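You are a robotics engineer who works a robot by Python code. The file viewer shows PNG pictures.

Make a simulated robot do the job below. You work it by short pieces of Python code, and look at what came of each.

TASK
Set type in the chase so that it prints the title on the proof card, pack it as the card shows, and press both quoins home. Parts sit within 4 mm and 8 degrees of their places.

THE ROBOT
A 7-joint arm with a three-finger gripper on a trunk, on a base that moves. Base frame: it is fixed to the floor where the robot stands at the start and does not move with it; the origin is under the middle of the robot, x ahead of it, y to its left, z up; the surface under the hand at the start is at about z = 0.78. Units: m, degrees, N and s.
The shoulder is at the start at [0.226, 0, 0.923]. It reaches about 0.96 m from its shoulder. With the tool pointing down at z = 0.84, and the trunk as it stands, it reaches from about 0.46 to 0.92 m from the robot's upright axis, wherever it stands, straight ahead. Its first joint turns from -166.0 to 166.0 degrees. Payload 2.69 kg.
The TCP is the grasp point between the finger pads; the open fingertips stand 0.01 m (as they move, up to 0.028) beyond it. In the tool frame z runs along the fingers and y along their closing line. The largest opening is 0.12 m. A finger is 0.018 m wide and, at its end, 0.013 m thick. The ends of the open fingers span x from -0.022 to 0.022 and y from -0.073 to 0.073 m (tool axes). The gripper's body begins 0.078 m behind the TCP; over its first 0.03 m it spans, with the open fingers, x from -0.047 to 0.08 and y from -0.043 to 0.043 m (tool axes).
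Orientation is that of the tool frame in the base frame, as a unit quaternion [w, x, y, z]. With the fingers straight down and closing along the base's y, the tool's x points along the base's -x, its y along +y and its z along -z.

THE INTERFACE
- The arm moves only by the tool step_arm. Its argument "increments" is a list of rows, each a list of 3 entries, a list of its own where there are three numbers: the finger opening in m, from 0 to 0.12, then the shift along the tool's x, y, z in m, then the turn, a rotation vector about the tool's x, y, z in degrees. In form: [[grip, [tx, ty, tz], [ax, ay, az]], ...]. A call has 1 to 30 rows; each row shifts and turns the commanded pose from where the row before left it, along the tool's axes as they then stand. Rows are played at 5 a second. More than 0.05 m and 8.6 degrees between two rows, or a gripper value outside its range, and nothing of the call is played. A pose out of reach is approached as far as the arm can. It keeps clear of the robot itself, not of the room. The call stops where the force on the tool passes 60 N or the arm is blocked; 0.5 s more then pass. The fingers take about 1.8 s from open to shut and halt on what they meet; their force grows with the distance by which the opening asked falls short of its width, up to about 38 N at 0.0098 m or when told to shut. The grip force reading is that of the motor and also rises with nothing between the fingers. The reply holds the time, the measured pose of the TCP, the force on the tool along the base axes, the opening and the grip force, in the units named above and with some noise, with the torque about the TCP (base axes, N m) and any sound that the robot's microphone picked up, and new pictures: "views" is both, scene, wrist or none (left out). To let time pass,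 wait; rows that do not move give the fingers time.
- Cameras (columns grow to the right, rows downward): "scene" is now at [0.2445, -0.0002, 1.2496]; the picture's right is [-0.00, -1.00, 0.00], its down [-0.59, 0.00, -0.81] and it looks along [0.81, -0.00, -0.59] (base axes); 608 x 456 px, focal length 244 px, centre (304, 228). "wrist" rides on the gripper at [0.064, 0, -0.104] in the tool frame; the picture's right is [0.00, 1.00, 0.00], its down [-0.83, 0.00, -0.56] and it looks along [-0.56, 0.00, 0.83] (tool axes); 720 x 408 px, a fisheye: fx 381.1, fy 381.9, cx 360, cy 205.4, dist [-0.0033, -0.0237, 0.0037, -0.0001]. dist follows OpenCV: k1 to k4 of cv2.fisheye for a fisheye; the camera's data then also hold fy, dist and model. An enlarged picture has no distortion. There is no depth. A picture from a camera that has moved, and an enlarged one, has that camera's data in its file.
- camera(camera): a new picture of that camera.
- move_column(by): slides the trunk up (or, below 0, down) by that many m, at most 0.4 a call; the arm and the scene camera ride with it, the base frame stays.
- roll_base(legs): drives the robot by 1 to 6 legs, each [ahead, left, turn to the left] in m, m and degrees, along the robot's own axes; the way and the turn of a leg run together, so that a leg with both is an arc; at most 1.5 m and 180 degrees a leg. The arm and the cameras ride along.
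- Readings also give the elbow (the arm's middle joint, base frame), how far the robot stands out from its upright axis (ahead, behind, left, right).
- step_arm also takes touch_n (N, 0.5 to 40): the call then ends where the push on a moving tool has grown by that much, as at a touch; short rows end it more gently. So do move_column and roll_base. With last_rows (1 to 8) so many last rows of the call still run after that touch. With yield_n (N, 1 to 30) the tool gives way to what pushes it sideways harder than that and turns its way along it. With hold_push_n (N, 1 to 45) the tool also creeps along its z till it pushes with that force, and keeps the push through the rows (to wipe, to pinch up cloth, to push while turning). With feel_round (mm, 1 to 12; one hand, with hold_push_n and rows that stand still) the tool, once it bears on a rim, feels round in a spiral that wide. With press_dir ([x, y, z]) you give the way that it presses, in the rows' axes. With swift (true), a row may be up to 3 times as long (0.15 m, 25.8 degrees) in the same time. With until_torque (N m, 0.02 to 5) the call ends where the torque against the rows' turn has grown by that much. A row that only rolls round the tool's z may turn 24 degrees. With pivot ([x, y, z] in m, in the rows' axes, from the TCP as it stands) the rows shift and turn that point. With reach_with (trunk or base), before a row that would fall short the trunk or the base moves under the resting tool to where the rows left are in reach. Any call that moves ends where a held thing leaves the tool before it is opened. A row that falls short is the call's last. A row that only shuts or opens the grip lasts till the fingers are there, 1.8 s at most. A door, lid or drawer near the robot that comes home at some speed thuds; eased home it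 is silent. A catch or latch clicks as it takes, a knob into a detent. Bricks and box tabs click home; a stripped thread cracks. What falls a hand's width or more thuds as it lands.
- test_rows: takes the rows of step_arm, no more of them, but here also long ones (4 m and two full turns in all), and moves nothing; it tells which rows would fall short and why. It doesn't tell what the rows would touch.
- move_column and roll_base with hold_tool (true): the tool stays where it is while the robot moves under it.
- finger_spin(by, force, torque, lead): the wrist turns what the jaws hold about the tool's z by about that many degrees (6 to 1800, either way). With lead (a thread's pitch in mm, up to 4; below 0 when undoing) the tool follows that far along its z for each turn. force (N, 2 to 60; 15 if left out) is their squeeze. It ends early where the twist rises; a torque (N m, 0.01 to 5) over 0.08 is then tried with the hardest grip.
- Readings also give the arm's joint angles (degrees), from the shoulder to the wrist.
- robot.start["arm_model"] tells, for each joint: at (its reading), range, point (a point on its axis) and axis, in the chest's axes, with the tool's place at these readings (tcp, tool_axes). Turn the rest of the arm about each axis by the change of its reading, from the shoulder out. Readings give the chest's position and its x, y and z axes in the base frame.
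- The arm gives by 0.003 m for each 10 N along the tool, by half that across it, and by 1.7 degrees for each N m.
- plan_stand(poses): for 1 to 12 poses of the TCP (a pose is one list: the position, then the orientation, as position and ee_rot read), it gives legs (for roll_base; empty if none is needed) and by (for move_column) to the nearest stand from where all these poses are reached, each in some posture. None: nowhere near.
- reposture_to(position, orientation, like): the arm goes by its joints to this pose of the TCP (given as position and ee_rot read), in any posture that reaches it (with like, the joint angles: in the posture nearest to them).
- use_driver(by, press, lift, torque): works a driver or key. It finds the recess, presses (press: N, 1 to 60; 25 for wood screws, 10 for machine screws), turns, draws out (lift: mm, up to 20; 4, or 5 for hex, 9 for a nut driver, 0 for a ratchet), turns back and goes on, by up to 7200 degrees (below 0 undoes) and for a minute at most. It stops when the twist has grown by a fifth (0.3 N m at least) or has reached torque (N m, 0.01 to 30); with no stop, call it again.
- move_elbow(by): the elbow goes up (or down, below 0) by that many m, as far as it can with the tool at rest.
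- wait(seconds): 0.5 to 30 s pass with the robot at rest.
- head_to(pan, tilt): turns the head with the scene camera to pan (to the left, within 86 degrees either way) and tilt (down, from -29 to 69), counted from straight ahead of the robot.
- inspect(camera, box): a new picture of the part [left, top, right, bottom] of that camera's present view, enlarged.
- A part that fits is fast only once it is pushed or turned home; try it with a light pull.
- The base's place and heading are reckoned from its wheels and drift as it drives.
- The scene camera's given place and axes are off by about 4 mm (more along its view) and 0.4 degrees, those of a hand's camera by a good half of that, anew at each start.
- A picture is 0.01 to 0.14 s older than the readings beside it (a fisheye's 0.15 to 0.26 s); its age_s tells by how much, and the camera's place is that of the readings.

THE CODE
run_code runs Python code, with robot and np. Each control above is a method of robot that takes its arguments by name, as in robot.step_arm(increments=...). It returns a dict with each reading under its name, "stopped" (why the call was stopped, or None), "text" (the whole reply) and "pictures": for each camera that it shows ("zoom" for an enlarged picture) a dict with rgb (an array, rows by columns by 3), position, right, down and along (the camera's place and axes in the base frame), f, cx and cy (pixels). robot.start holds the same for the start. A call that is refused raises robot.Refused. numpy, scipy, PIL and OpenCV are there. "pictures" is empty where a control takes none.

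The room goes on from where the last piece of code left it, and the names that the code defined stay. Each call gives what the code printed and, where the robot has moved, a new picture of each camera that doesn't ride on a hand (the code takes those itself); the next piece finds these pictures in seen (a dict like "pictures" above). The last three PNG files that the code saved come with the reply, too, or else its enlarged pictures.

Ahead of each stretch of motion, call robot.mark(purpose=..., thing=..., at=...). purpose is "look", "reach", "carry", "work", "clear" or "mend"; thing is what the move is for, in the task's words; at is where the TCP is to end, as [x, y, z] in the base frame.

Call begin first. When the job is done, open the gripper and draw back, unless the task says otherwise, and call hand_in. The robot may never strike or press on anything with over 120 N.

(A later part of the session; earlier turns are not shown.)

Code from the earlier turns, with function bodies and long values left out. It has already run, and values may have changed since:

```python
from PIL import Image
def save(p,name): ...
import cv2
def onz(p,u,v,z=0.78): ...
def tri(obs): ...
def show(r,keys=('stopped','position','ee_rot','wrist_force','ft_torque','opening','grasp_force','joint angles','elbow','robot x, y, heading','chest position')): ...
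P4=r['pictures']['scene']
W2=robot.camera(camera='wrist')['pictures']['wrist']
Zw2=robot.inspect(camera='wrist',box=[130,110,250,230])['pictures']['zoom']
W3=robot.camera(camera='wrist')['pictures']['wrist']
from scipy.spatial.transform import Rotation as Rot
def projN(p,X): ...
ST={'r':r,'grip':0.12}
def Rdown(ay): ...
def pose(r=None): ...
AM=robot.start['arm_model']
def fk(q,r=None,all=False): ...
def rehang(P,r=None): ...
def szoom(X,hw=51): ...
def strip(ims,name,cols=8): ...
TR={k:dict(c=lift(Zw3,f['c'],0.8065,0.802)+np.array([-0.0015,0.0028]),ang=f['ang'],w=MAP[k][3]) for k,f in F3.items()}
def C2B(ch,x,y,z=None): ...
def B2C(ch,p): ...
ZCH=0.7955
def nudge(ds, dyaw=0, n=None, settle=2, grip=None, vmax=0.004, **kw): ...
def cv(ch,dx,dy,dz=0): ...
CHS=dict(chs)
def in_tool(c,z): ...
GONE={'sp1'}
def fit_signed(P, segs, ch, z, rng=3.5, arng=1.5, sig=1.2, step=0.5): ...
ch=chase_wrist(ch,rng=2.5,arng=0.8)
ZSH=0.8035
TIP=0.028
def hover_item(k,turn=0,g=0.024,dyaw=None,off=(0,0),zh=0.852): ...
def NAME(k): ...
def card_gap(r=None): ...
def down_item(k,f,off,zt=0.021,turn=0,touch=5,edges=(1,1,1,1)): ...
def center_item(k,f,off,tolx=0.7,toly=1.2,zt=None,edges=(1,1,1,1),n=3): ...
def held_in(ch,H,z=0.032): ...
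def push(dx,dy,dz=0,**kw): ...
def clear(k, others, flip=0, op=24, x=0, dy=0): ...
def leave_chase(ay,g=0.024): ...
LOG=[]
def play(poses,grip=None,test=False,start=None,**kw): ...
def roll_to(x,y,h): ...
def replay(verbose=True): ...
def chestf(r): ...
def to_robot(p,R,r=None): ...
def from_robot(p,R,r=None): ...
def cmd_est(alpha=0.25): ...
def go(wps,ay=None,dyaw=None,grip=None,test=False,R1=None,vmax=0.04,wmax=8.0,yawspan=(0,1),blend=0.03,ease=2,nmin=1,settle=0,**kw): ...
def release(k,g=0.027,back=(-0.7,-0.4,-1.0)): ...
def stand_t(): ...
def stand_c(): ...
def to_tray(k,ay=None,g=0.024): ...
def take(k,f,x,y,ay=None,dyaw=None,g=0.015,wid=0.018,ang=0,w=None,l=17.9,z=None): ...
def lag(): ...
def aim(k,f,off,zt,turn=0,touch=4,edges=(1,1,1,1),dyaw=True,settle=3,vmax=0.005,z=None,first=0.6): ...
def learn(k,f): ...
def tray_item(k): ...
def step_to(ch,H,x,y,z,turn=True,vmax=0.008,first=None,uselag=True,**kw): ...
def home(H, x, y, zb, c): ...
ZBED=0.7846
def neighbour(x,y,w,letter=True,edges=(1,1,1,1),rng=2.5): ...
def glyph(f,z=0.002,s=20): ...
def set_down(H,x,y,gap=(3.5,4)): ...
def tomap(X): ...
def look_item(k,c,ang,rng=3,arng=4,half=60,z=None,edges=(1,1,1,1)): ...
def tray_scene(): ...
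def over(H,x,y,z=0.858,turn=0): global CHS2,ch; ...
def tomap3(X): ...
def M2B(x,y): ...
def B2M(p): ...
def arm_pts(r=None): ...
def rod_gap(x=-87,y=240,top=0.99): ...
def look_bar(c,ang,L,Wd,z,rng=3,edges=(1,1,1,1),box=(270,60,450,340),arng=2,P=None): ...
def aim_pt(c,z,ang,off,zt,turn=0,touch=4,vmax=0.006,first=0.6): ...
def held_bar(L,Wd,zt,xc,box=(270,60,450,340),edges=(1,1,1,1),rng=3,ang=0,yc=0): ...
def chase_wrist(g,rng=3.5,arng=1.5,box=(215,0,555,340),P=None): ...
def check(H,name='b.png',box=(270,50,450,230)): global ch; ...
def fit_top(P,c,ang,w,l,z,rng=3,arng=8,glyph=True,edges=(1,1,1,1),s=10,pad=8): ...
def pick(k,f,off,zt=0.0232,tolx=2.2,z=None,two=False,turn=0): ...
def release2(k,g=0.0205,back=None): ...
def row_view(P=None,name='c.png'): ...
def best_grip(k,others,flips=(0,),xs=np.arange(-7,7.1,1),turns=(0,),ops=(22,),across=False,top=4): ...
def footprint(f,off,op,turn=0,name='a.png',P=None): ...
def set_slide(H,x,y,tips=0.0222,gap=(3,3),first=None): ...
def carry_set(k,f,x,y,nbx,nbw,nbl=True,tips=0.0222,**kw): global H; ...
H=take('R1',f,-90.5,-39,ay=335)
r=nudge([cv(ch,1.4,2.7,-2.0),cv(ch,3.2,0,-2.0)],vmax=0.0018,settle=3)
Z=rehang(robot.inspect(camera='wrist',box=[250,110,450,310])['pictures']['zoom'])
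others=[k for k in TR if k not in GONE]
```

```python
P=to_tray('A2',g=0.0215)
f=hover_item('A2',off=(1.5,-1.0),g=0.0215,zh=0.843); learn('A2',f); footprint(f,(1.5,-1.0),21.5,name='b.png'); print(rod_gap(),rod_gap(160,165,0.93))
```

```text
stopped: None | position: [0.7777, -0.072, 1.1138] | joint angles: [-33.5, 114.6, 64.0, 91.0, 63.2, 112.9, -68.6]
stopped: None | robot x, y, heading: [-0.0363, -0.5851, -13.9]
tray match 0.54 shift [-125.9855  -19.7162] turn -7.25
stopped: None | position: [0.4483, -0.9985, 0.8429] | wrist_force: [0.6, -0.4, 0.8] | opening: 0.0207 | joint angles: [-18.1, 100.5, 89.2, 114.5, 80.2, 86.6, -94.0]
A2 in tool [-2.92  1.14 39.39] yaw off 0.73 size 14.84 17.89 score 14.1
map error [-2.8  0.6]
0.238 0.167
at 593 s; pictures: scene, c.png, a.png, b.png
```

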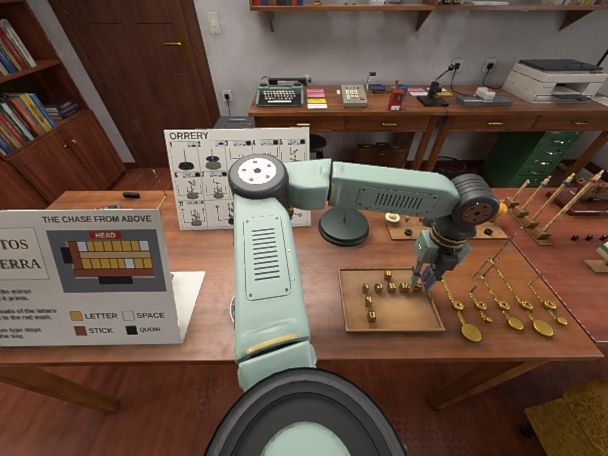

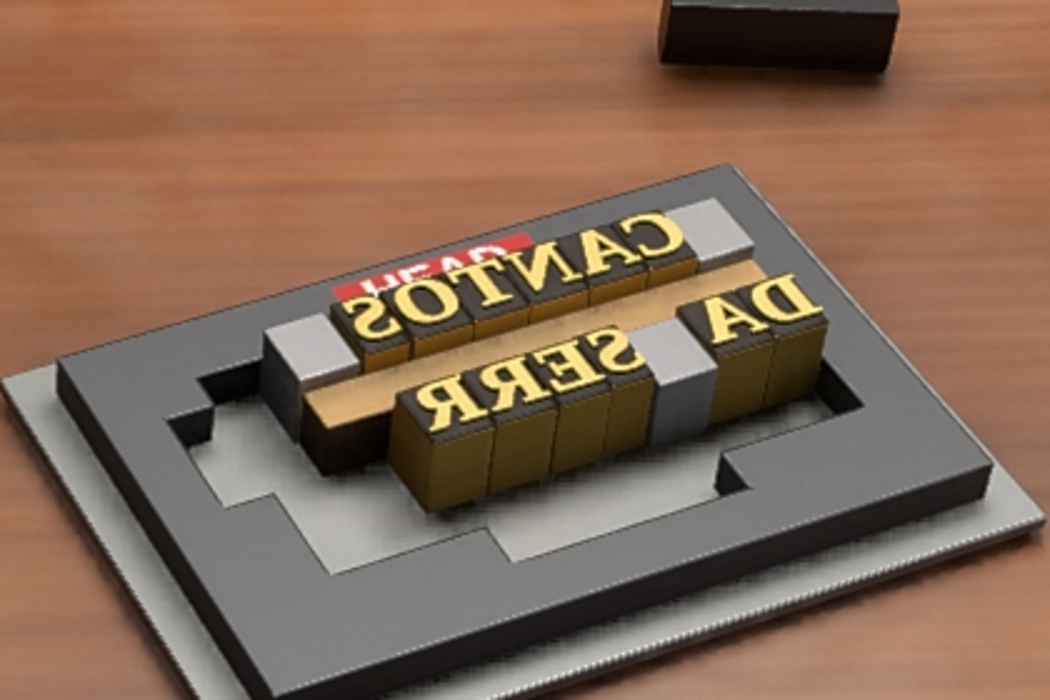

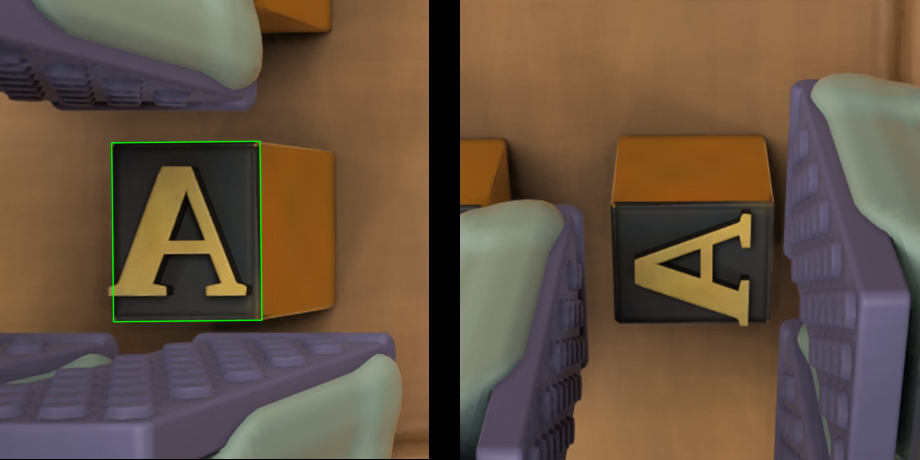

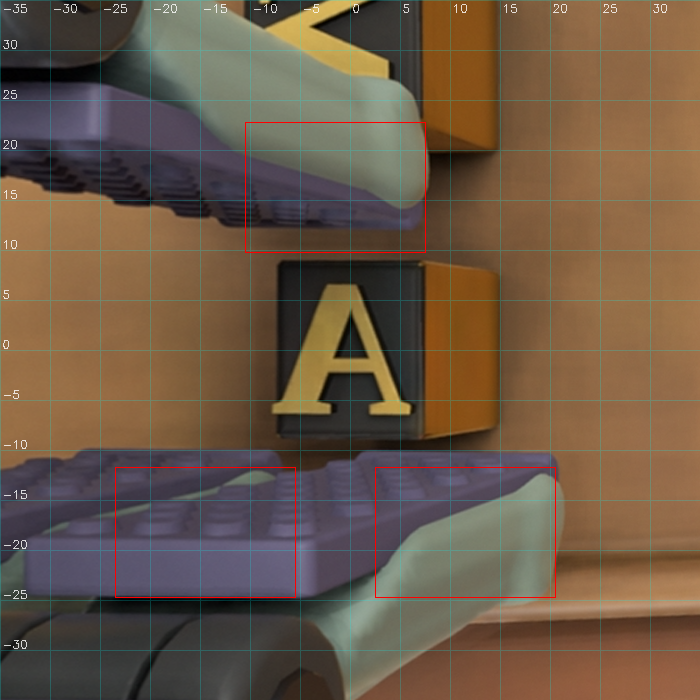

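```python
f=aim('A2',f,(2.0,-0.3),0.0312); e=in_tool(f['c'],ZSH); print(e, lag())
```

```text
asked [-4.9  1.4  8.2] lag [-1.7  1.5 -0.1] None [0.3, -0.9, 0.4]
A2 in tool [ 1.51  0.86 30.9 ] yaw off 0.03 size 14.8 17.8 score 14.0
[ 1.5065  0.8587 30.9037] [-0.6385 -0.5388  0.2258]
at 595 s; pictures: scene, a.png
```

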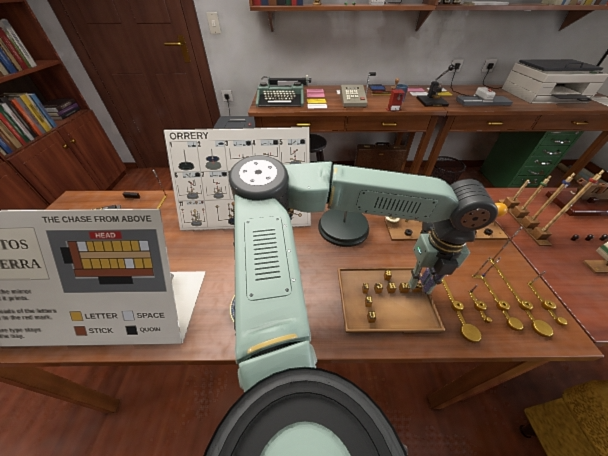

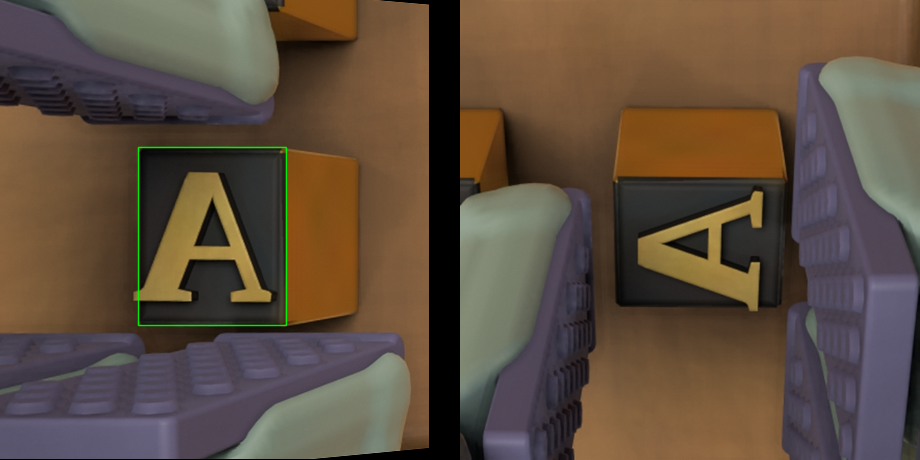

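```python
p,R=pose(); r=nudge([R@np.array([-0.3,1.2,1.5]),R@np.array([0,0,5.9])],vmax=0.003,settle=3,touch_n=3); print(r['stopped'],r['wrist_force'])
f=look_item('A2',f['c'],f['ang'],rng=3.5); strip([f['im'],cv2.resize(np.asarray(f['P']['rgb']).astype(np.uint8),(460,460))],'a.png')
```

```text
None [0.5, 0.7, 0.2]
A2 in tool [ 1.3  -1.36 22.31] yaw off 0.03 size 14.71 18.4 score 14.1
at 596 s; pictures: scene, a.png
```

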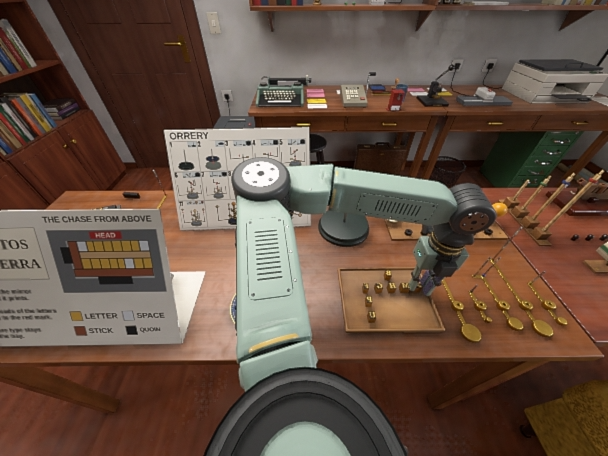

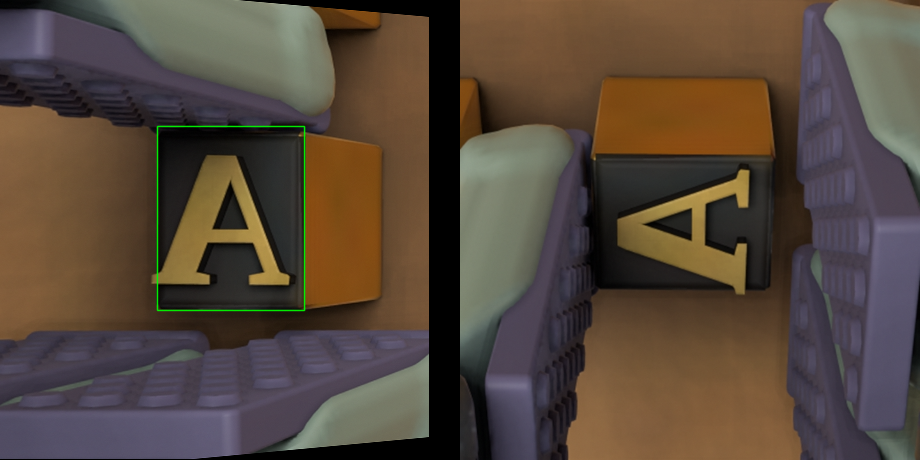

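```python
c=carry_set('A2',f,-105.5,-39,-90.5,15,tips=0.0212); print(c)
```

```text
wrist_force: [0.0, -0.4, 0.1] | opening: 0.018 | grasp_force: 11.3
stopped: None | position: [0.571, -0.8794, 1.1154] | opening: 0.018 | grasp_force: 11.1 | joint angles: [-33.2, 113.1, 62.7, 90.9, 64.3, 114.3, -1.2]
held A2 at [ 1.42 -0.05] turned 0.06 size 14.81 18.0 score 17.4 zt 22.3
stopped: None | opening: 0.018 | robot x, y, heading: [0.1612, 0.2164, -13.5]
scene chase [ 0.9772 -0.1607] 7.19 4.34
stopped: None | position: [0.9179, -0.0497, 0.8578] | wrist_force: [0.8, -0.2, -0.7] | joint angles: [-34.4, 94.9, 86.3, 84.9, 85.7, 93.9, 17.8]
chase [ 0.9744 -0.1573] 7.29 moved [-0.32 -0.56 -0.22] dz 0.8 score 4.51 44
held centre in the chase [-112.47  -42.12] turned 0.41 tilt [0.32 0.02] z 0.8578
neighbour at [-91.   -39.16] turned 1.1 size 14.81 18.02
lag [0.5 0.  0.2] stopped None | force right, head, up [-0.2  0.   0.1]
chase [ 0.9743 -0.1574] 7.4 moved [ 0.15 -0.25  0.11] dz 0.0 score 4.5 42
held centre in the chase [-109.95  -40.59] turned -0.19 tilt [ 0.18 -0.31] z 0.8357
   bottom over bed 8.2 tips over bed 23.1
force right, head, up [-0.2 -0.4 -1. ]
chase [ 0.9737 -0.1582] 7.27 moved [ 1.14 -0.62  0.23] dz -0.8 score 4.09 46
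held centre in the chase [-106.01  -40.43] turned -0.05 tilt [ 0.17 -0.15] z 0.8336
   bottom over bed 6.9 tips over bed 21.8
[-106.0064  -40.4272]
at 613 s; pictures: scene, b.png, c.png, a.png
```

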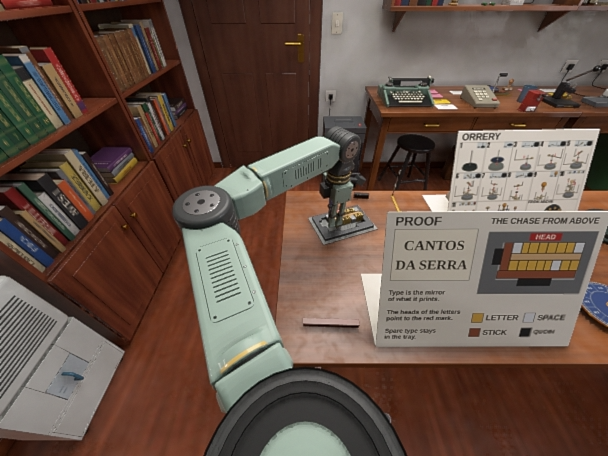

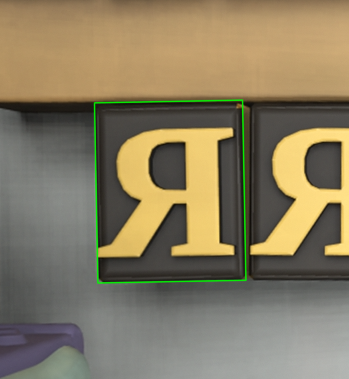

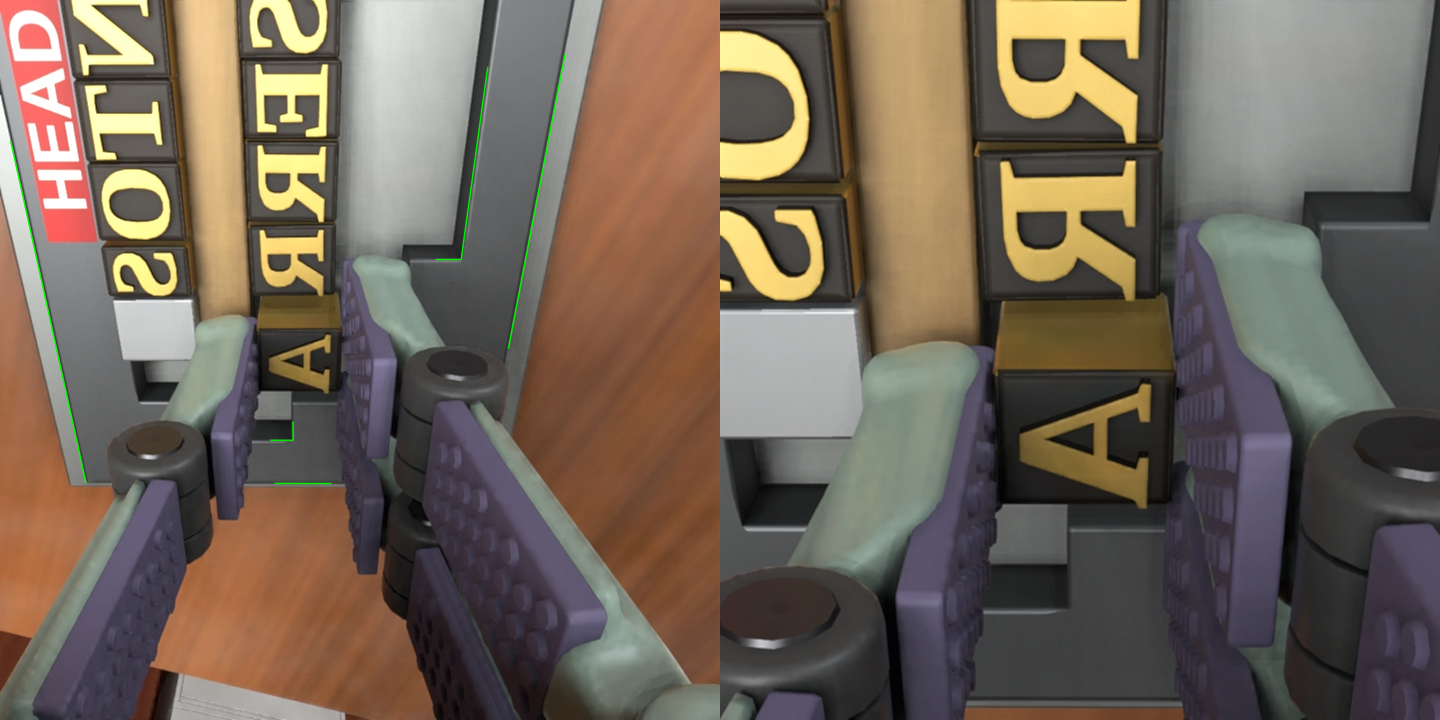

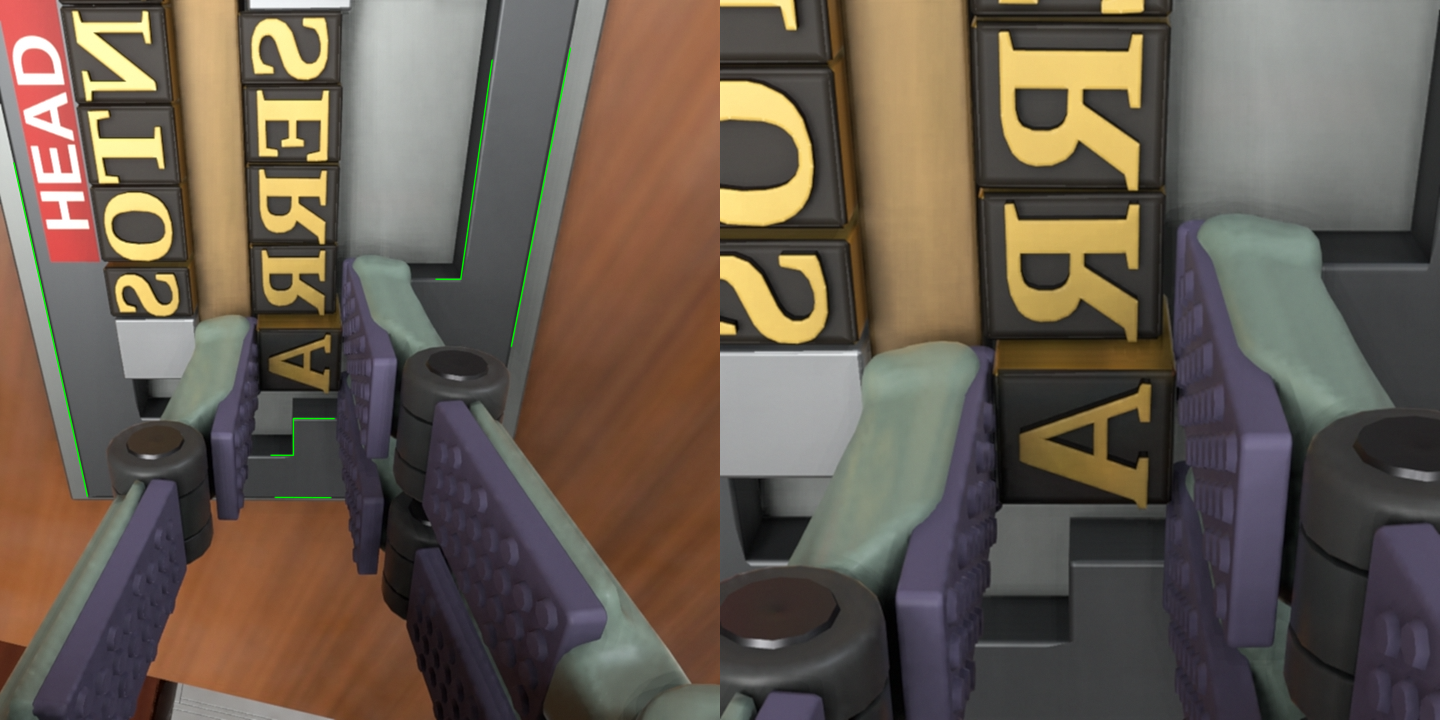

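```python
r=push(0.1,1.3,-1.0,settle=2); c,a=check(H,'c.png')
if abs(c[1]+39.1)<0.7 and np.linalg.norm(r['wrist_force'])<2.5:
    release2('A2',back=None)
    Z=rehang(robot.inspect(camera='wrist',box=[270,50,450,230])['pictures']['zoom']); save(Z,'a.png')
```

```text
stopped None | force right, head, up [-0.1 -0.1  0.6] 0.018
chase [ 0.9747 -0.1583] 7.44 moved [0.59 0.57 0.31] dz -0.4 score 4.27 48
held centre in the chase [-106.5   -38.62] turned -0.22 tilt [ 0.18 -0.31] z 0.8322
   bottom over bed 5.1 tips over bed 20.0
wrist_force: [0.3, 0.2, 0.0] | opening: 0.0207
at 614 s; pictures: scene, c.png, a.png
```

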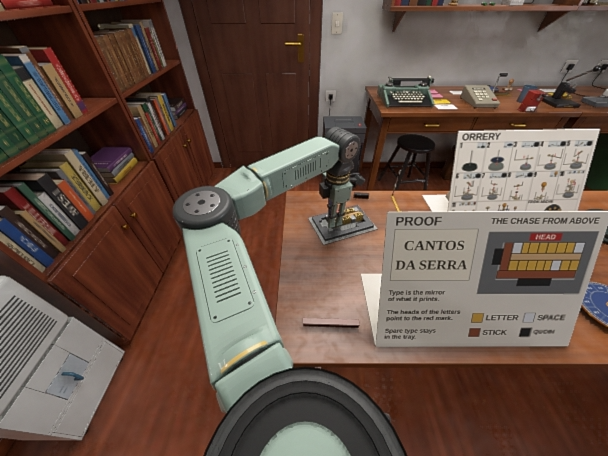

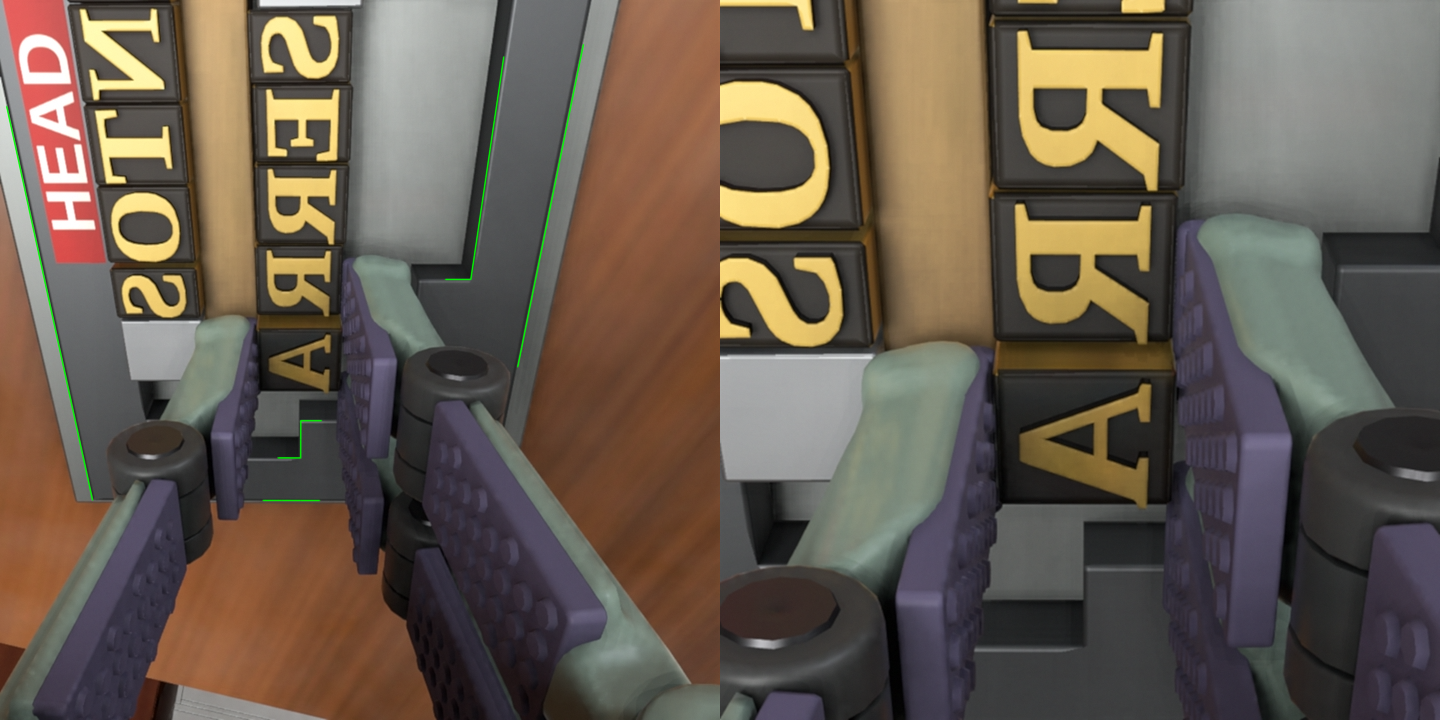

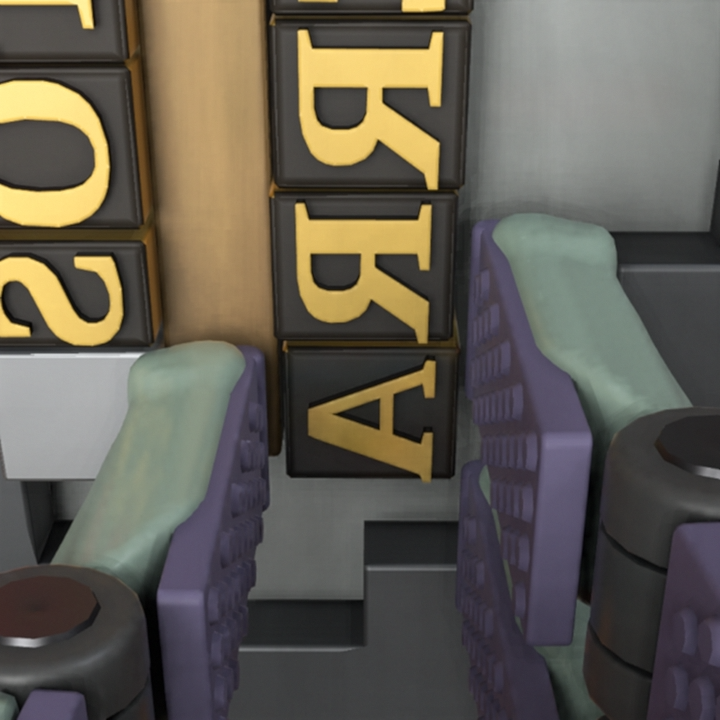

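```python
def pics():
    out={}
    def visit(n,v,d):
        if isinstance(v,dict):
            if 'rgb' in v and 'position' in v: out.setdefault(id(v['rgb']),(n,v))
            elif d<3:
                for k,x in v.items(): visit(f'{n}[{k!r}]',x,d+1)
        elif isinstance(v,(list,tuple)) and d<3 and len(v)<60:
            for i,x in enumerate(v): visit(f'{n}[{i}]',x,d+1)
    for n,v in list(globals().items()):
        if not n.startswith('_') and n!='LOG': visit(n,v,0)
    return list(out.values())
for n,p in pics():
    try:
        u,v=projN(p,np.array([0.817,-0.203,0.79])); h,w=np.asarray(p['rgb']).shape[:2]
        if 0<=u<w and 0<=v<h: print(n,np.round(p['position'],3),np.round(p['along'],2),(w,h),round(float(u)),round(float(v)))
    except Exception as e: print(n,e)
print(CHS)
```

```text
seen['scene'] [0.395 0.163 1.344] [ 0.69 -0.17 -0.71] (608, 456) 388 242
P_r [ 0.22  -0.064  1.256] [ 0.6  -0.6  -0.53] (608, 456) 189 270
S0 [ 0.244 -0.     1.25 ] [ 0.81 -0.   -0.59] (608, 456) 371 240
W0 [ 0.504 -0.082  1.12 ] [ 0.56  0.   -0.83] (720, 408) 259 269
P1 [ 0.183 -0.073  1.338] [ 0.22 -0.6  -0.77] (608, 456) 93 264
P3 [0.238 0.    1.346] [ 0.71  0.   -0.71] (608, 456) 366 223
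W1 [ 0.504 -0.081  1.231] [ 0.55  0.   -0.83] (720, 408) 275 216
P4 [0.394 0.205 1.346] [ 0.7  -0.09 -0.71] (608, 456) 421 248
W2 [0.646 0.09  1.23 ] [ 0.55 -0.07 -0.83] (720, 408) 168 153
Zw2 [0.646 0.09  1.23 ] [ 0.55 -0.07 -0.83] (720, 720) 267 290
P5 [ 0.282 -0.649  1.346] [ 0.7  -0.09 -0.71] (608, 456) 134 247
W3 [ 0.536 -0.763  1.231] [ 0.55 -0.07 -0.83] (720, 408) 691 167
ST['after'] [0.41  0.176 1.344] [ 0.68 -0.19 -0.71] (608, 456) 596 368
{'o': array([ 1.0045, -0.0705]), 'ang': np.float64(14.162783609423425), 'd': array([-1.5872, -0.6775, -0.4372]), 'score': np.float64(4.285441235323966), 'label': array([48.9904, 10.0751])}
at 614 s; pictures: none, as the robot has not moved
```

```python
Image.fromarray(np.asarray(Zw2['rgb']).astype(np.uint8)).save('a.png')
Image.fromarray(np.asarray(W2['rgb']).astype(np.uint8)).resize((1440,816),Image.BICUBIC).save('b.png')
Image.fromarray(np.asarray(W3['rgb']).astype(np.uint8)).resize((1440,816),Image.BICUBIC).save('c.png')
```

```text
at 614 s; pictures: a.png, b.png, c.png
```

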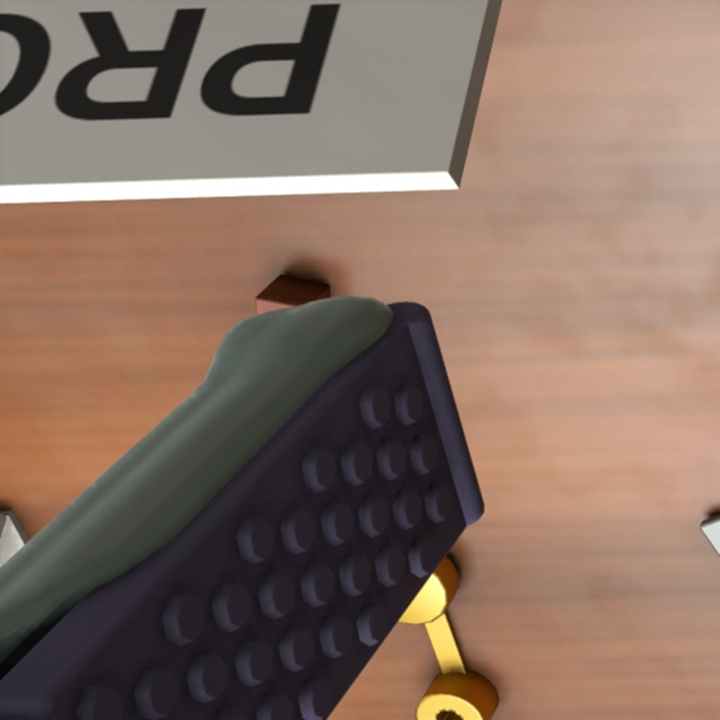

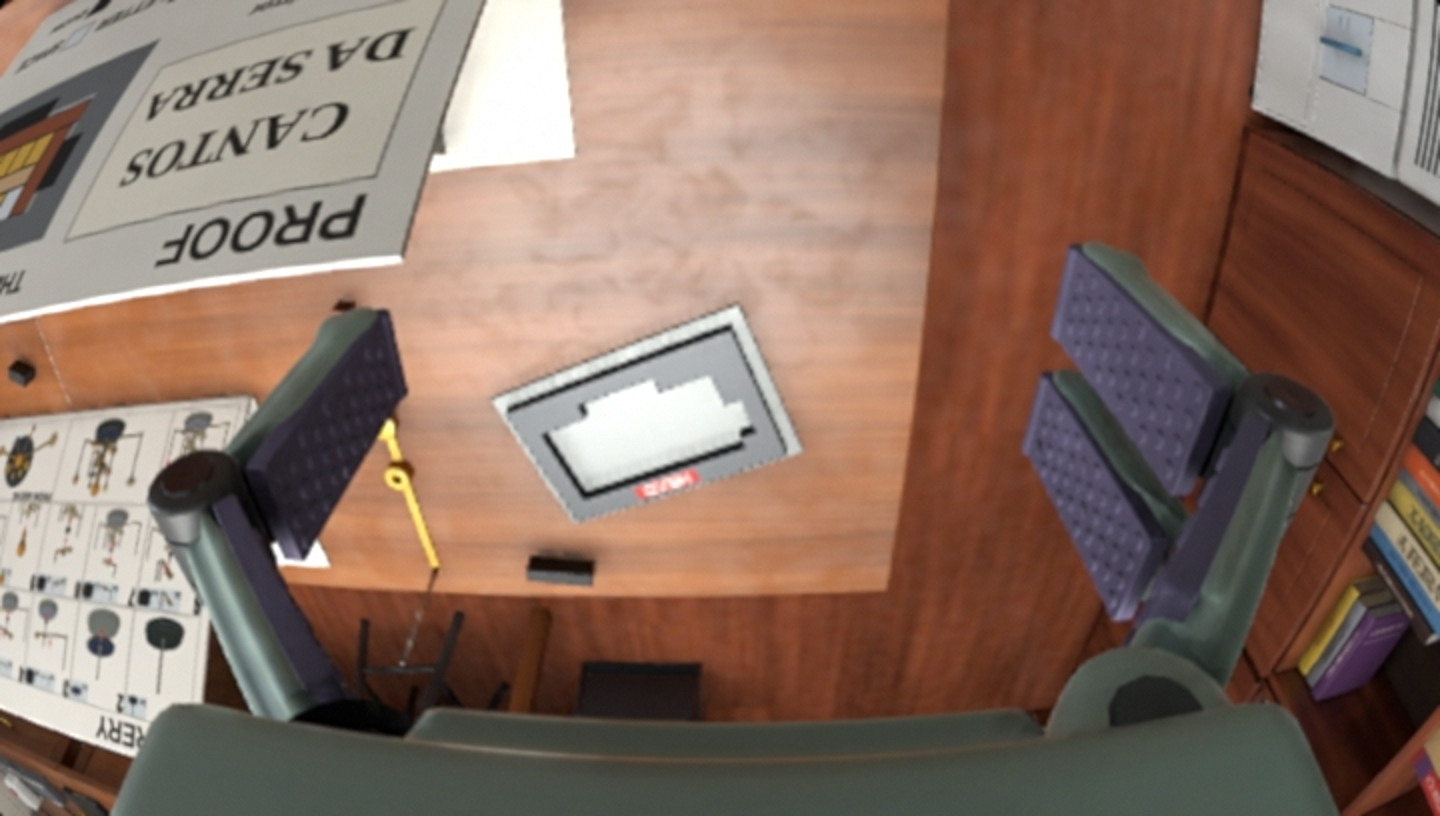

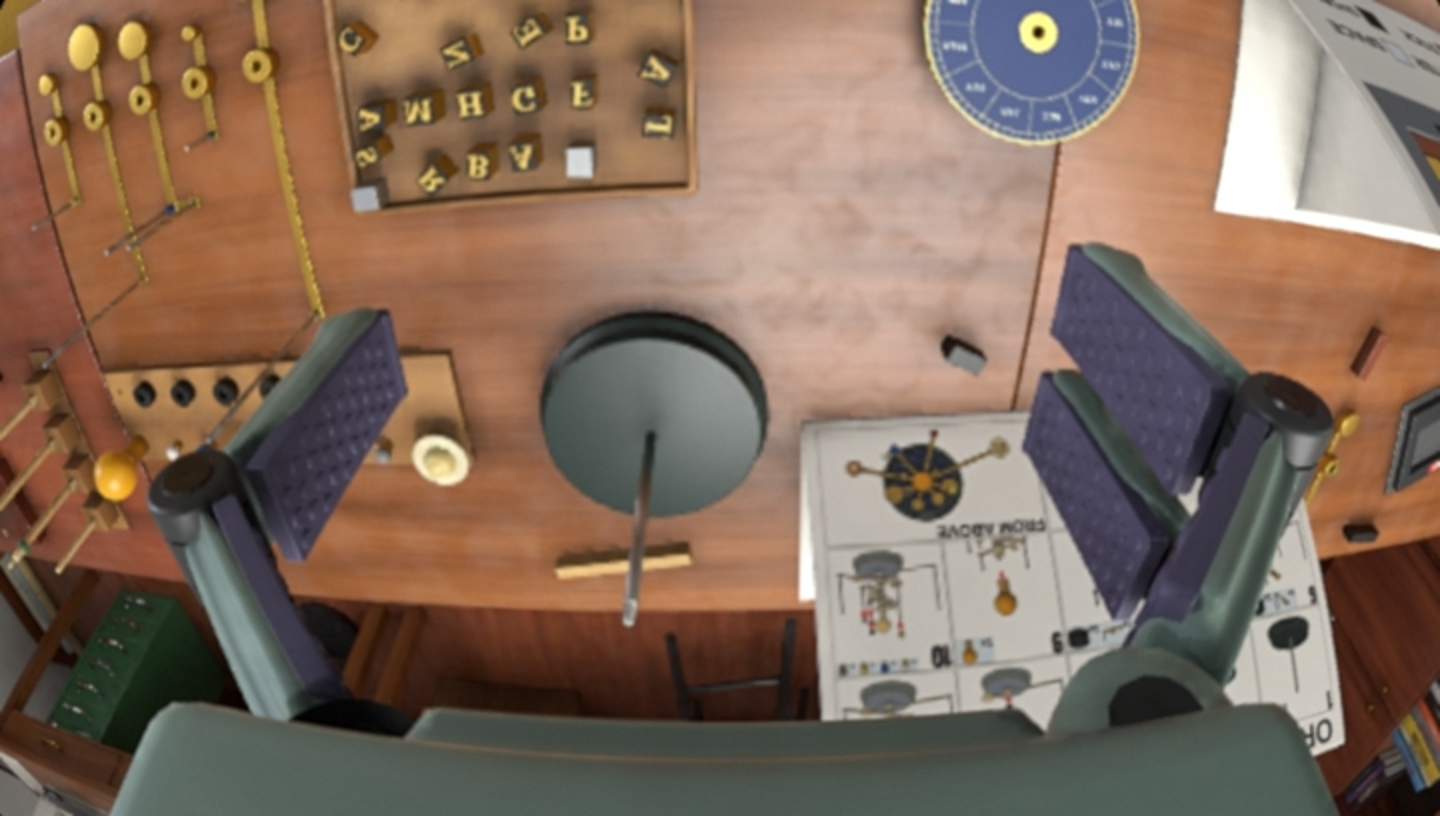

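```python
e1=onz(W3,1378/2,331/2,0.792); e2=onz(W3,1359/2,376/2,0.792); print('W3 stick',e1,e2,np.degrees(np.arctan2(*(e2-e1)[1::-1])),np.linalg.norm(e2-e1))
print('W3 ring',onz(W3,1329/2,465/2,0.792),'weight',onz(W3,1349/2,422/2,0.79),'long quoin',onz(W3,1360/2,531/2,0.795))
print('W2 ring',onz(W2,396/2,477/2,0.792),'long quoin',onz(W2,561/2,573/2,0.795),'arm end',onz(W2,435/2,566/2,0.785))
print('Zw2 stick corner',onz(Zw2,256,298,0.794),onz(Zw2,283,274,0.779),onz(Zw2,329,284,0.779),'weight',onz(Zw2,425,595,0.79),'ring',onz(Zw2,452,712,0.792))
print('card TL',onz(Zw2,457,181,1.04),onz(Zw2,0,194,1.04),onz(W2,0,318/2,1.04))
print('card foot',onz(W2,574/2,157/2,0.78),onz(W3,1216/2,210/2,0.78))
print('orrery card',onz(W2,254/2,398/2,0.78),onz(W3,803/2,422/2,0.78),'top',onz(W3,1344/2,745/2,1.04))
o=onz(W2,586/2,497/2,ZCH); print('chase inner corner',o, onz(W2,548/2,432/2,ZCH))
```

```text
W3 stick [ 0.8132 -0.2122  0.792 ] [ 0.8592 -0.2215  0.792 ] -11.45374817588021 0.04693876758770348
W3 ring [ 0.9608 -0.2205  0.792 ] weight [ 0.9126 -0.2108  0.79  ] long quoin [ 1.0691 -0.1141  0.795 ]
W2 ring [ 0.966  -0.2091  0.792 ] long quoin [ 1.0778 -0.0988  0.795 ] arm end [ 1.0711 -0.2169  0.785 ]
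Zw2 stick corner [ 0.8174 -0.2045  0.794 ] [ 0.8172 -0.2038  0.779 ] [ 0.8218 -0.1922  0.779 ] weight [ 0.9218 -0.1995  0.79  ] ring [ 0.966  -0.2074  0.792 ]
card TL [ 0.7098 -0.0086  1.04  ] [ 0.7046 -0.0618  1.04  ] [ 0.6889 -0.2146  1.04  ]
card foot [ 0.7499 -0.0127  0.78  ] [ 0.7072 -0.4279  0.78  ]
orrery card [ 0.884  -0.3212  0.78  ] [ 0.8521 -0.7412  0.78  ] top [ 1.0408 -0.3222  1.04  ]
chase inner corner [ 0.9986 -0.0575  0.7955] [ 0.9365 -0.071   0.7955]
at 614 s; pictures: none, as the robot has not moved
```

```python
from scipy.optimize import least_squares
OLD=dict(o=np.array([1.002,-0.060]),ang=14.3)
def O2N(p):
    c=B2C(OLD,np.array(p[:2],float)); return np.array([*C2B(CHS2,np.array(c[0]),np.array(c[1])),*p[2:]])
def cardG():
    BL,BR,TL,TRc=[O2N(p) for p in ([0.565,0.005,0.785],[0.521,-0.411,0.785],[0.735,-0.006,1.045],[0.68,-0.435,1.045])]
    G=[(BL*(1-s)+BR*s)*(1-t)+(TL*(1-s)+TRc*s)*t for s in np.linspace(0,1,45) for t in np.linspace(0,1,25)]
    BL,BR,TL,TRc=[O2N(p) for p in ([0.884,-0.315,0.785],[0.852,-0.735,0.785],[1.04,-0.315,1.045],[1.01,-0.735,1.045])]
    return np.array(G),np.array([(BL*(1-s)+BR*s)*(1-t)+(TL*(1-s)+TRc*s)*t for s in np.linspace(0,1,45) for t in np.linspace(0,1,25)])
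def links(q,r=None):
    P,R,pts=fk(q,r,True); Q=[pts[1],pts[3],pts[5],P]
    return np.vstack([a+(b-a)*t for a,b in zip(Q[:-1],Q[1:]) for t in np.linspace(0,1,25)]),pts[3],P,R
def gaps(q=None,r=None):
    S=links(ST['r']['joint angles'] if q is None else q,r)[0]; return [round(float(np.linalg.norm(S[:,None]-G[None],axis=2).min()),3) for G in cardG()]
LO,HI=np.array(AM['range']).T
def ik(p,R,q0,ez=None,r=None):
    def res(q):
        S,e,P,Rq=links(q,r); o=[*(100*(P-p)),*(20*Rot.from_matrix(Rq@R.T).as_rotvec())]
        return np.array(o+([20*(e[2]-ez)] if ez is not None else [])+list(0.0005*(q-q0)))
    s=least_squares(res,np.clip(q0,LO+1.1,HI-1.1),bounds=(LO+1,HI-1)); return s.x,np.linalg.norm(s.fun[:6])
stk=O2N([0.841,-0.203]); sa=-11.5+CHS2['ang']-OLD['ang']; print(stk,sa)
q0=np.array(ST['r']['joint angles']); print(q0,ST['r']['elbow'],links(q0)[1],gaps())
for z in (0.817,0.87):
  q=q0
  for ez in (1.05,1.10,1.14,1.17,1.20,1.23):
    q,e=ik(np.array([*stk,z]),Rdown(sa+180),q,ez); print(z,ez,q.round(0),round(e,3),links(q)[1].round(3),gaps(q))
```

```text
[ 0.7998 -0.2827] -18.6134850499861
[-33.4  93.1  88.   83.9  87.3  92.   18.6] [0.7314, 0.2526, 1.0519] [0.7336 0.2536 1.0525] [0.184, 0.352]
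0.817 1.05 [-4. 93. 91. 76. 87. 90. 24.] 0.0 [0.733 0.073 1.05 ] [0.042, 0.124]
0.817 1.1 [ -3. 102. 103.  76.  75.  81.  25.] 0.0 [0.725 0.068 1.1  ] [0.051, 0.124]
0.817 1.14 [ -1. 110. 114.  76.  64.  73.  28.] 0.0 [0.711 0.057 1.14 ] [0.066, 0.124]
0.817 1.17 [  3. 116. 124.  76.  54.  68.  32.] 0.0 [0.694 0.043 1.17 ] [0.077, 0.124]
0.817 1.2 [  9. 122. 138.  76.  41.  62.  38.] 0.0 [0.669 0.021 1.2  ] [0.083, 0.124]
0.817 1.23 [ 10. 123. 140.  76.  38.  61.  39.] 0.022 [0.664 0.016 1.205] [0.083, 0.124]
0.87 1.05 [-4. 92. 81. 74. 90. 99. 24.] 0.0 [0.731 0.068 1.05 ] [0.047, 0.138]
0.87 1.1 [ -4. 101.  93.  74.  78.  90.  25.] 0.0 [0.726 0.071 1.1  ] [0.068, 0.138]
0.87 1.14 [ -3. 109. 104.  74.  68.  82.  27.] 0.0 [0.714 0.067 1.14 ] [0.086, 0.138]
0.87 1.17 [ -1. 115. 113.  74.  59.  77.  30.] 0.0 [0.7   0.059 1.17 ] [0.101, 0.138]
0.87 1.2 [  3. 121. 124.  74.  49.  71.  34.] 0.0 [0.68  0.045 1.2  ] [0.111, 0.138]
0.87 1.23 [  5. 123. 128.  74.  45.  69.  36.] 0.017 [0.672 0.04  1.209] [0.113, 0.138]
at 614 s; pictures: none, as the robot has not moved
```

```python
Z=robot.inspect(camera='scene',box=[345,182,425,242])['pictures']['zoom']; save(Z,'a.png')
Image.fromarray(np.asarray(P4['rgb']).astype(np.uint8)[170:270,340:470]).resize((1040,800),Image.BICUBIC).save('b.png')
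```

```text
at 614 s; pictures: a.png, b.png
```

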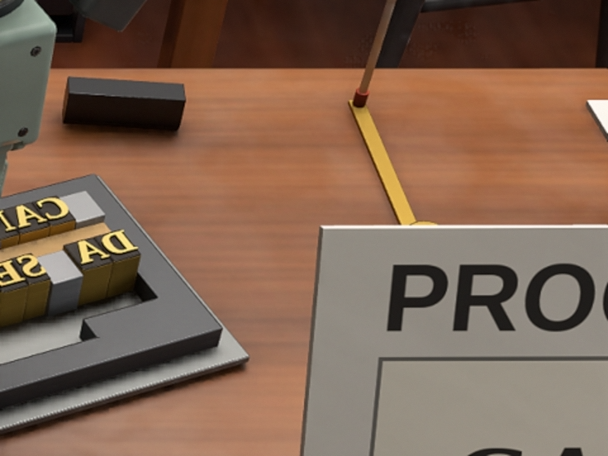

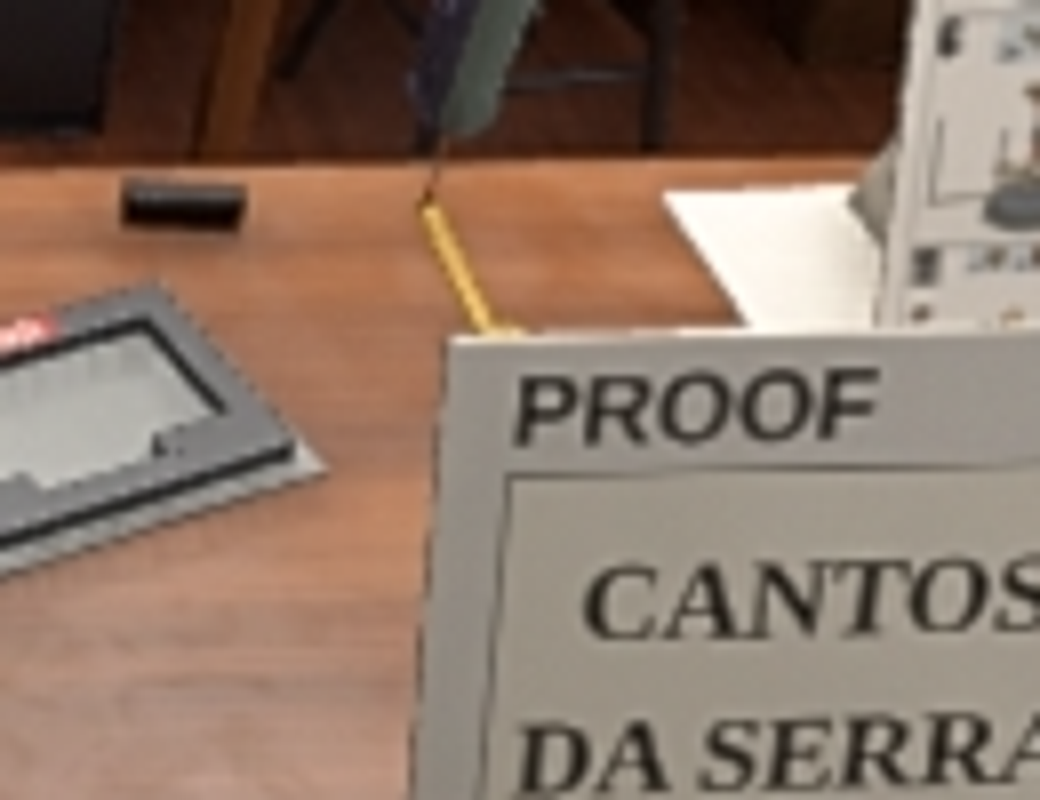

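```python
X,res=tri([(P4,340+448/8,170+338/8),(Zw2,452,174)]); print('TL old frame',X,res)
print('TL now',onz(Z,321,228,X[2]),'mapped',O2N(X))
p,R=pose(); qa,_=ik(p+[0,0,0.07],R,np.array(ST['r']['joint angles']),1.09)
qb,e=ik(np.array([*stk,0.885]),Rdown(sa+180),np.array([3,118,120,74,52,72,33.]),1.205); print(qa.round(0),qb.round(1),e)
for t in np.linspace(0,1,7):
    q=qa+(qb-qa)*t; S,e,P,Rq=links(q); print(P.round(3),e.round(3),gaps(q),np.degrees(Rq[:2,2]).round(1))
```

```text
TL old frame [ 0.7057 -0.0051  1.0496] [array([-0.6,  0.1]), array([-10.7,   0.5])]
TL now [ 0.6861 -0.0638  1.0496] mapped [ 0.69   -0.0695  1.0496]
[-33.  99.  84.  82.  82.  96.  19.] [  2.8 121.8 122.9  73.8  48.3  72.7  34.6] 1.1082262211663601e-05
[ 0.922 -0.056  0.902] [0.731 0.249 1.09 ] [0.199, 0.352] [ 0.2 -0.3]
[ 0.899 -0.104  0.891] [0.734 0.211 1.11 ] [0.166, 0.303] [-1.3  0.7]
[ 0.876 -0.146  0.882] [0.732 0.175 1.129] [0.14, 0.259] [-2.3  1.5]
[ 0.854 -0.184  0.876] [0.725 0.139 1.149] [0.121, 0.222] [-2.6  2.1]
[ 0.834 -0.218  0.874] [0.713 0.106 1.168] [0.111, 0.19] [-2.3  2.1]
[ 0.816 -0.251  0.877] [0.698 0.075 1.186] [0.113, 0.163] [-1.4  1.4]
[ 0.8   -0.283  0.885] [0.678 0.047 1.205] [0.12, 0.143] [ 0. -0.]
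at 614 s; pictures: none, as the robot has not moved
```

```python
def cardG():
    BL,BR,TL,TRc=[O2N(p) for p in ([0.565,0.005,0.785],[0.521,-0.411,0.785],[0.712,-0.002,1.052],[0.667,-0.43,1.052])]
    G=[(BL*(1-s)+BR*s)*(1-t)+(TL*(1-s)+TRc*s)*t for s in np.linspace(0,1,45) for t in np.linspace(0,1,25)]
    BL,BR,TL,TRc=[O2N(p) for p in ([0.884,-0.315,0.785],[0.852,-0.735,0.785],[1.04,-0.315,1.05],[1.01,-0.735,1.05])]
    return np.array(G),np.array([(BL*(1-s)+BR*s)*(1-t)+(TL*(1-s)+TRc*s)*t for s in np.linspace(0,1,45) for t in np.linspace(0,1,25)])
def quat(R):
    x,y,z,w=Rot.from_matrix(R).as_quat(); return [float(w),float(x),float(y),float(z)]
qb,e=ik(np.array([*stk,0.885]),Rdown(sa+180),qb,1.185); print(qb.round(1),gaps(qb))
```

```text
[  0.1 117.6 115.2  73.8  55.6  76.5  31.5] [0.115, 0.142]
at 614 s; pictures: none, as the robot has not moved
```

```python
def repose(p,R,q):
    r=robot.reposture_to(position=[float(x) for x in p],orientation=quat(R),like=[float(x) for x in q]); ST['r']=r
    LOG[:]=[('roll',None,{k:v for k,v in r.items() if k!='pictures'})]; show(r,('stopped','position','joint angles','elbow')); print('gaps',gaps()); return r
p=pose()[0]
robot.mark(purpose='clear',thing='letter A in the chase',at=list(p+[-0.005,-0.01,0.075]))
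r=go([p+[0,0,0.04],p+[-0.005,-0.01,0.075]],grip=lambda x:0.058 if x[2]>p[2]+0.025 else 0.0205,blend=0.02); show(r,('stopped','position','opening'))
ST['after']=szoom(C2B(CHS2,-65.,-25.,0.80)); Image.fromarray(np.asarray(ST['after']['rgb']).astype(np.uint8)[90:370,100:520]).resize((1050,700),Image.BICUBIC).save('c.png')
robot.mark(purpose='reach',thing='side stick',at=[*stk,0.817])
r=repose(np.array([*stk,0.885]),Rdown(sa+180),qb)
Wp=robot.camera(camera='wrist')['pictures']['wrist']; save(Wp,'a.png')
Z=rehang(robot.inspect(camera='wrist',box=[260,0,460,200])['pictures']['zoom']); save(Z,'b.png')
```

```text
stopped: None | position: [0.9163, -0.068, 0.909] | opening: 0.0576
stopped: None | position: [0.7992, -0.2831, 0.8848] | joint angles: [-0.7, 116.0, 112.6, 74.0, 58.3, 77.7, 30.5] | elbow: [0.6944, 0.06, 1.1791]
gaps [0.111, 0.143]
at 617 s; pictures: scene, c.png, a.png, b.png
```

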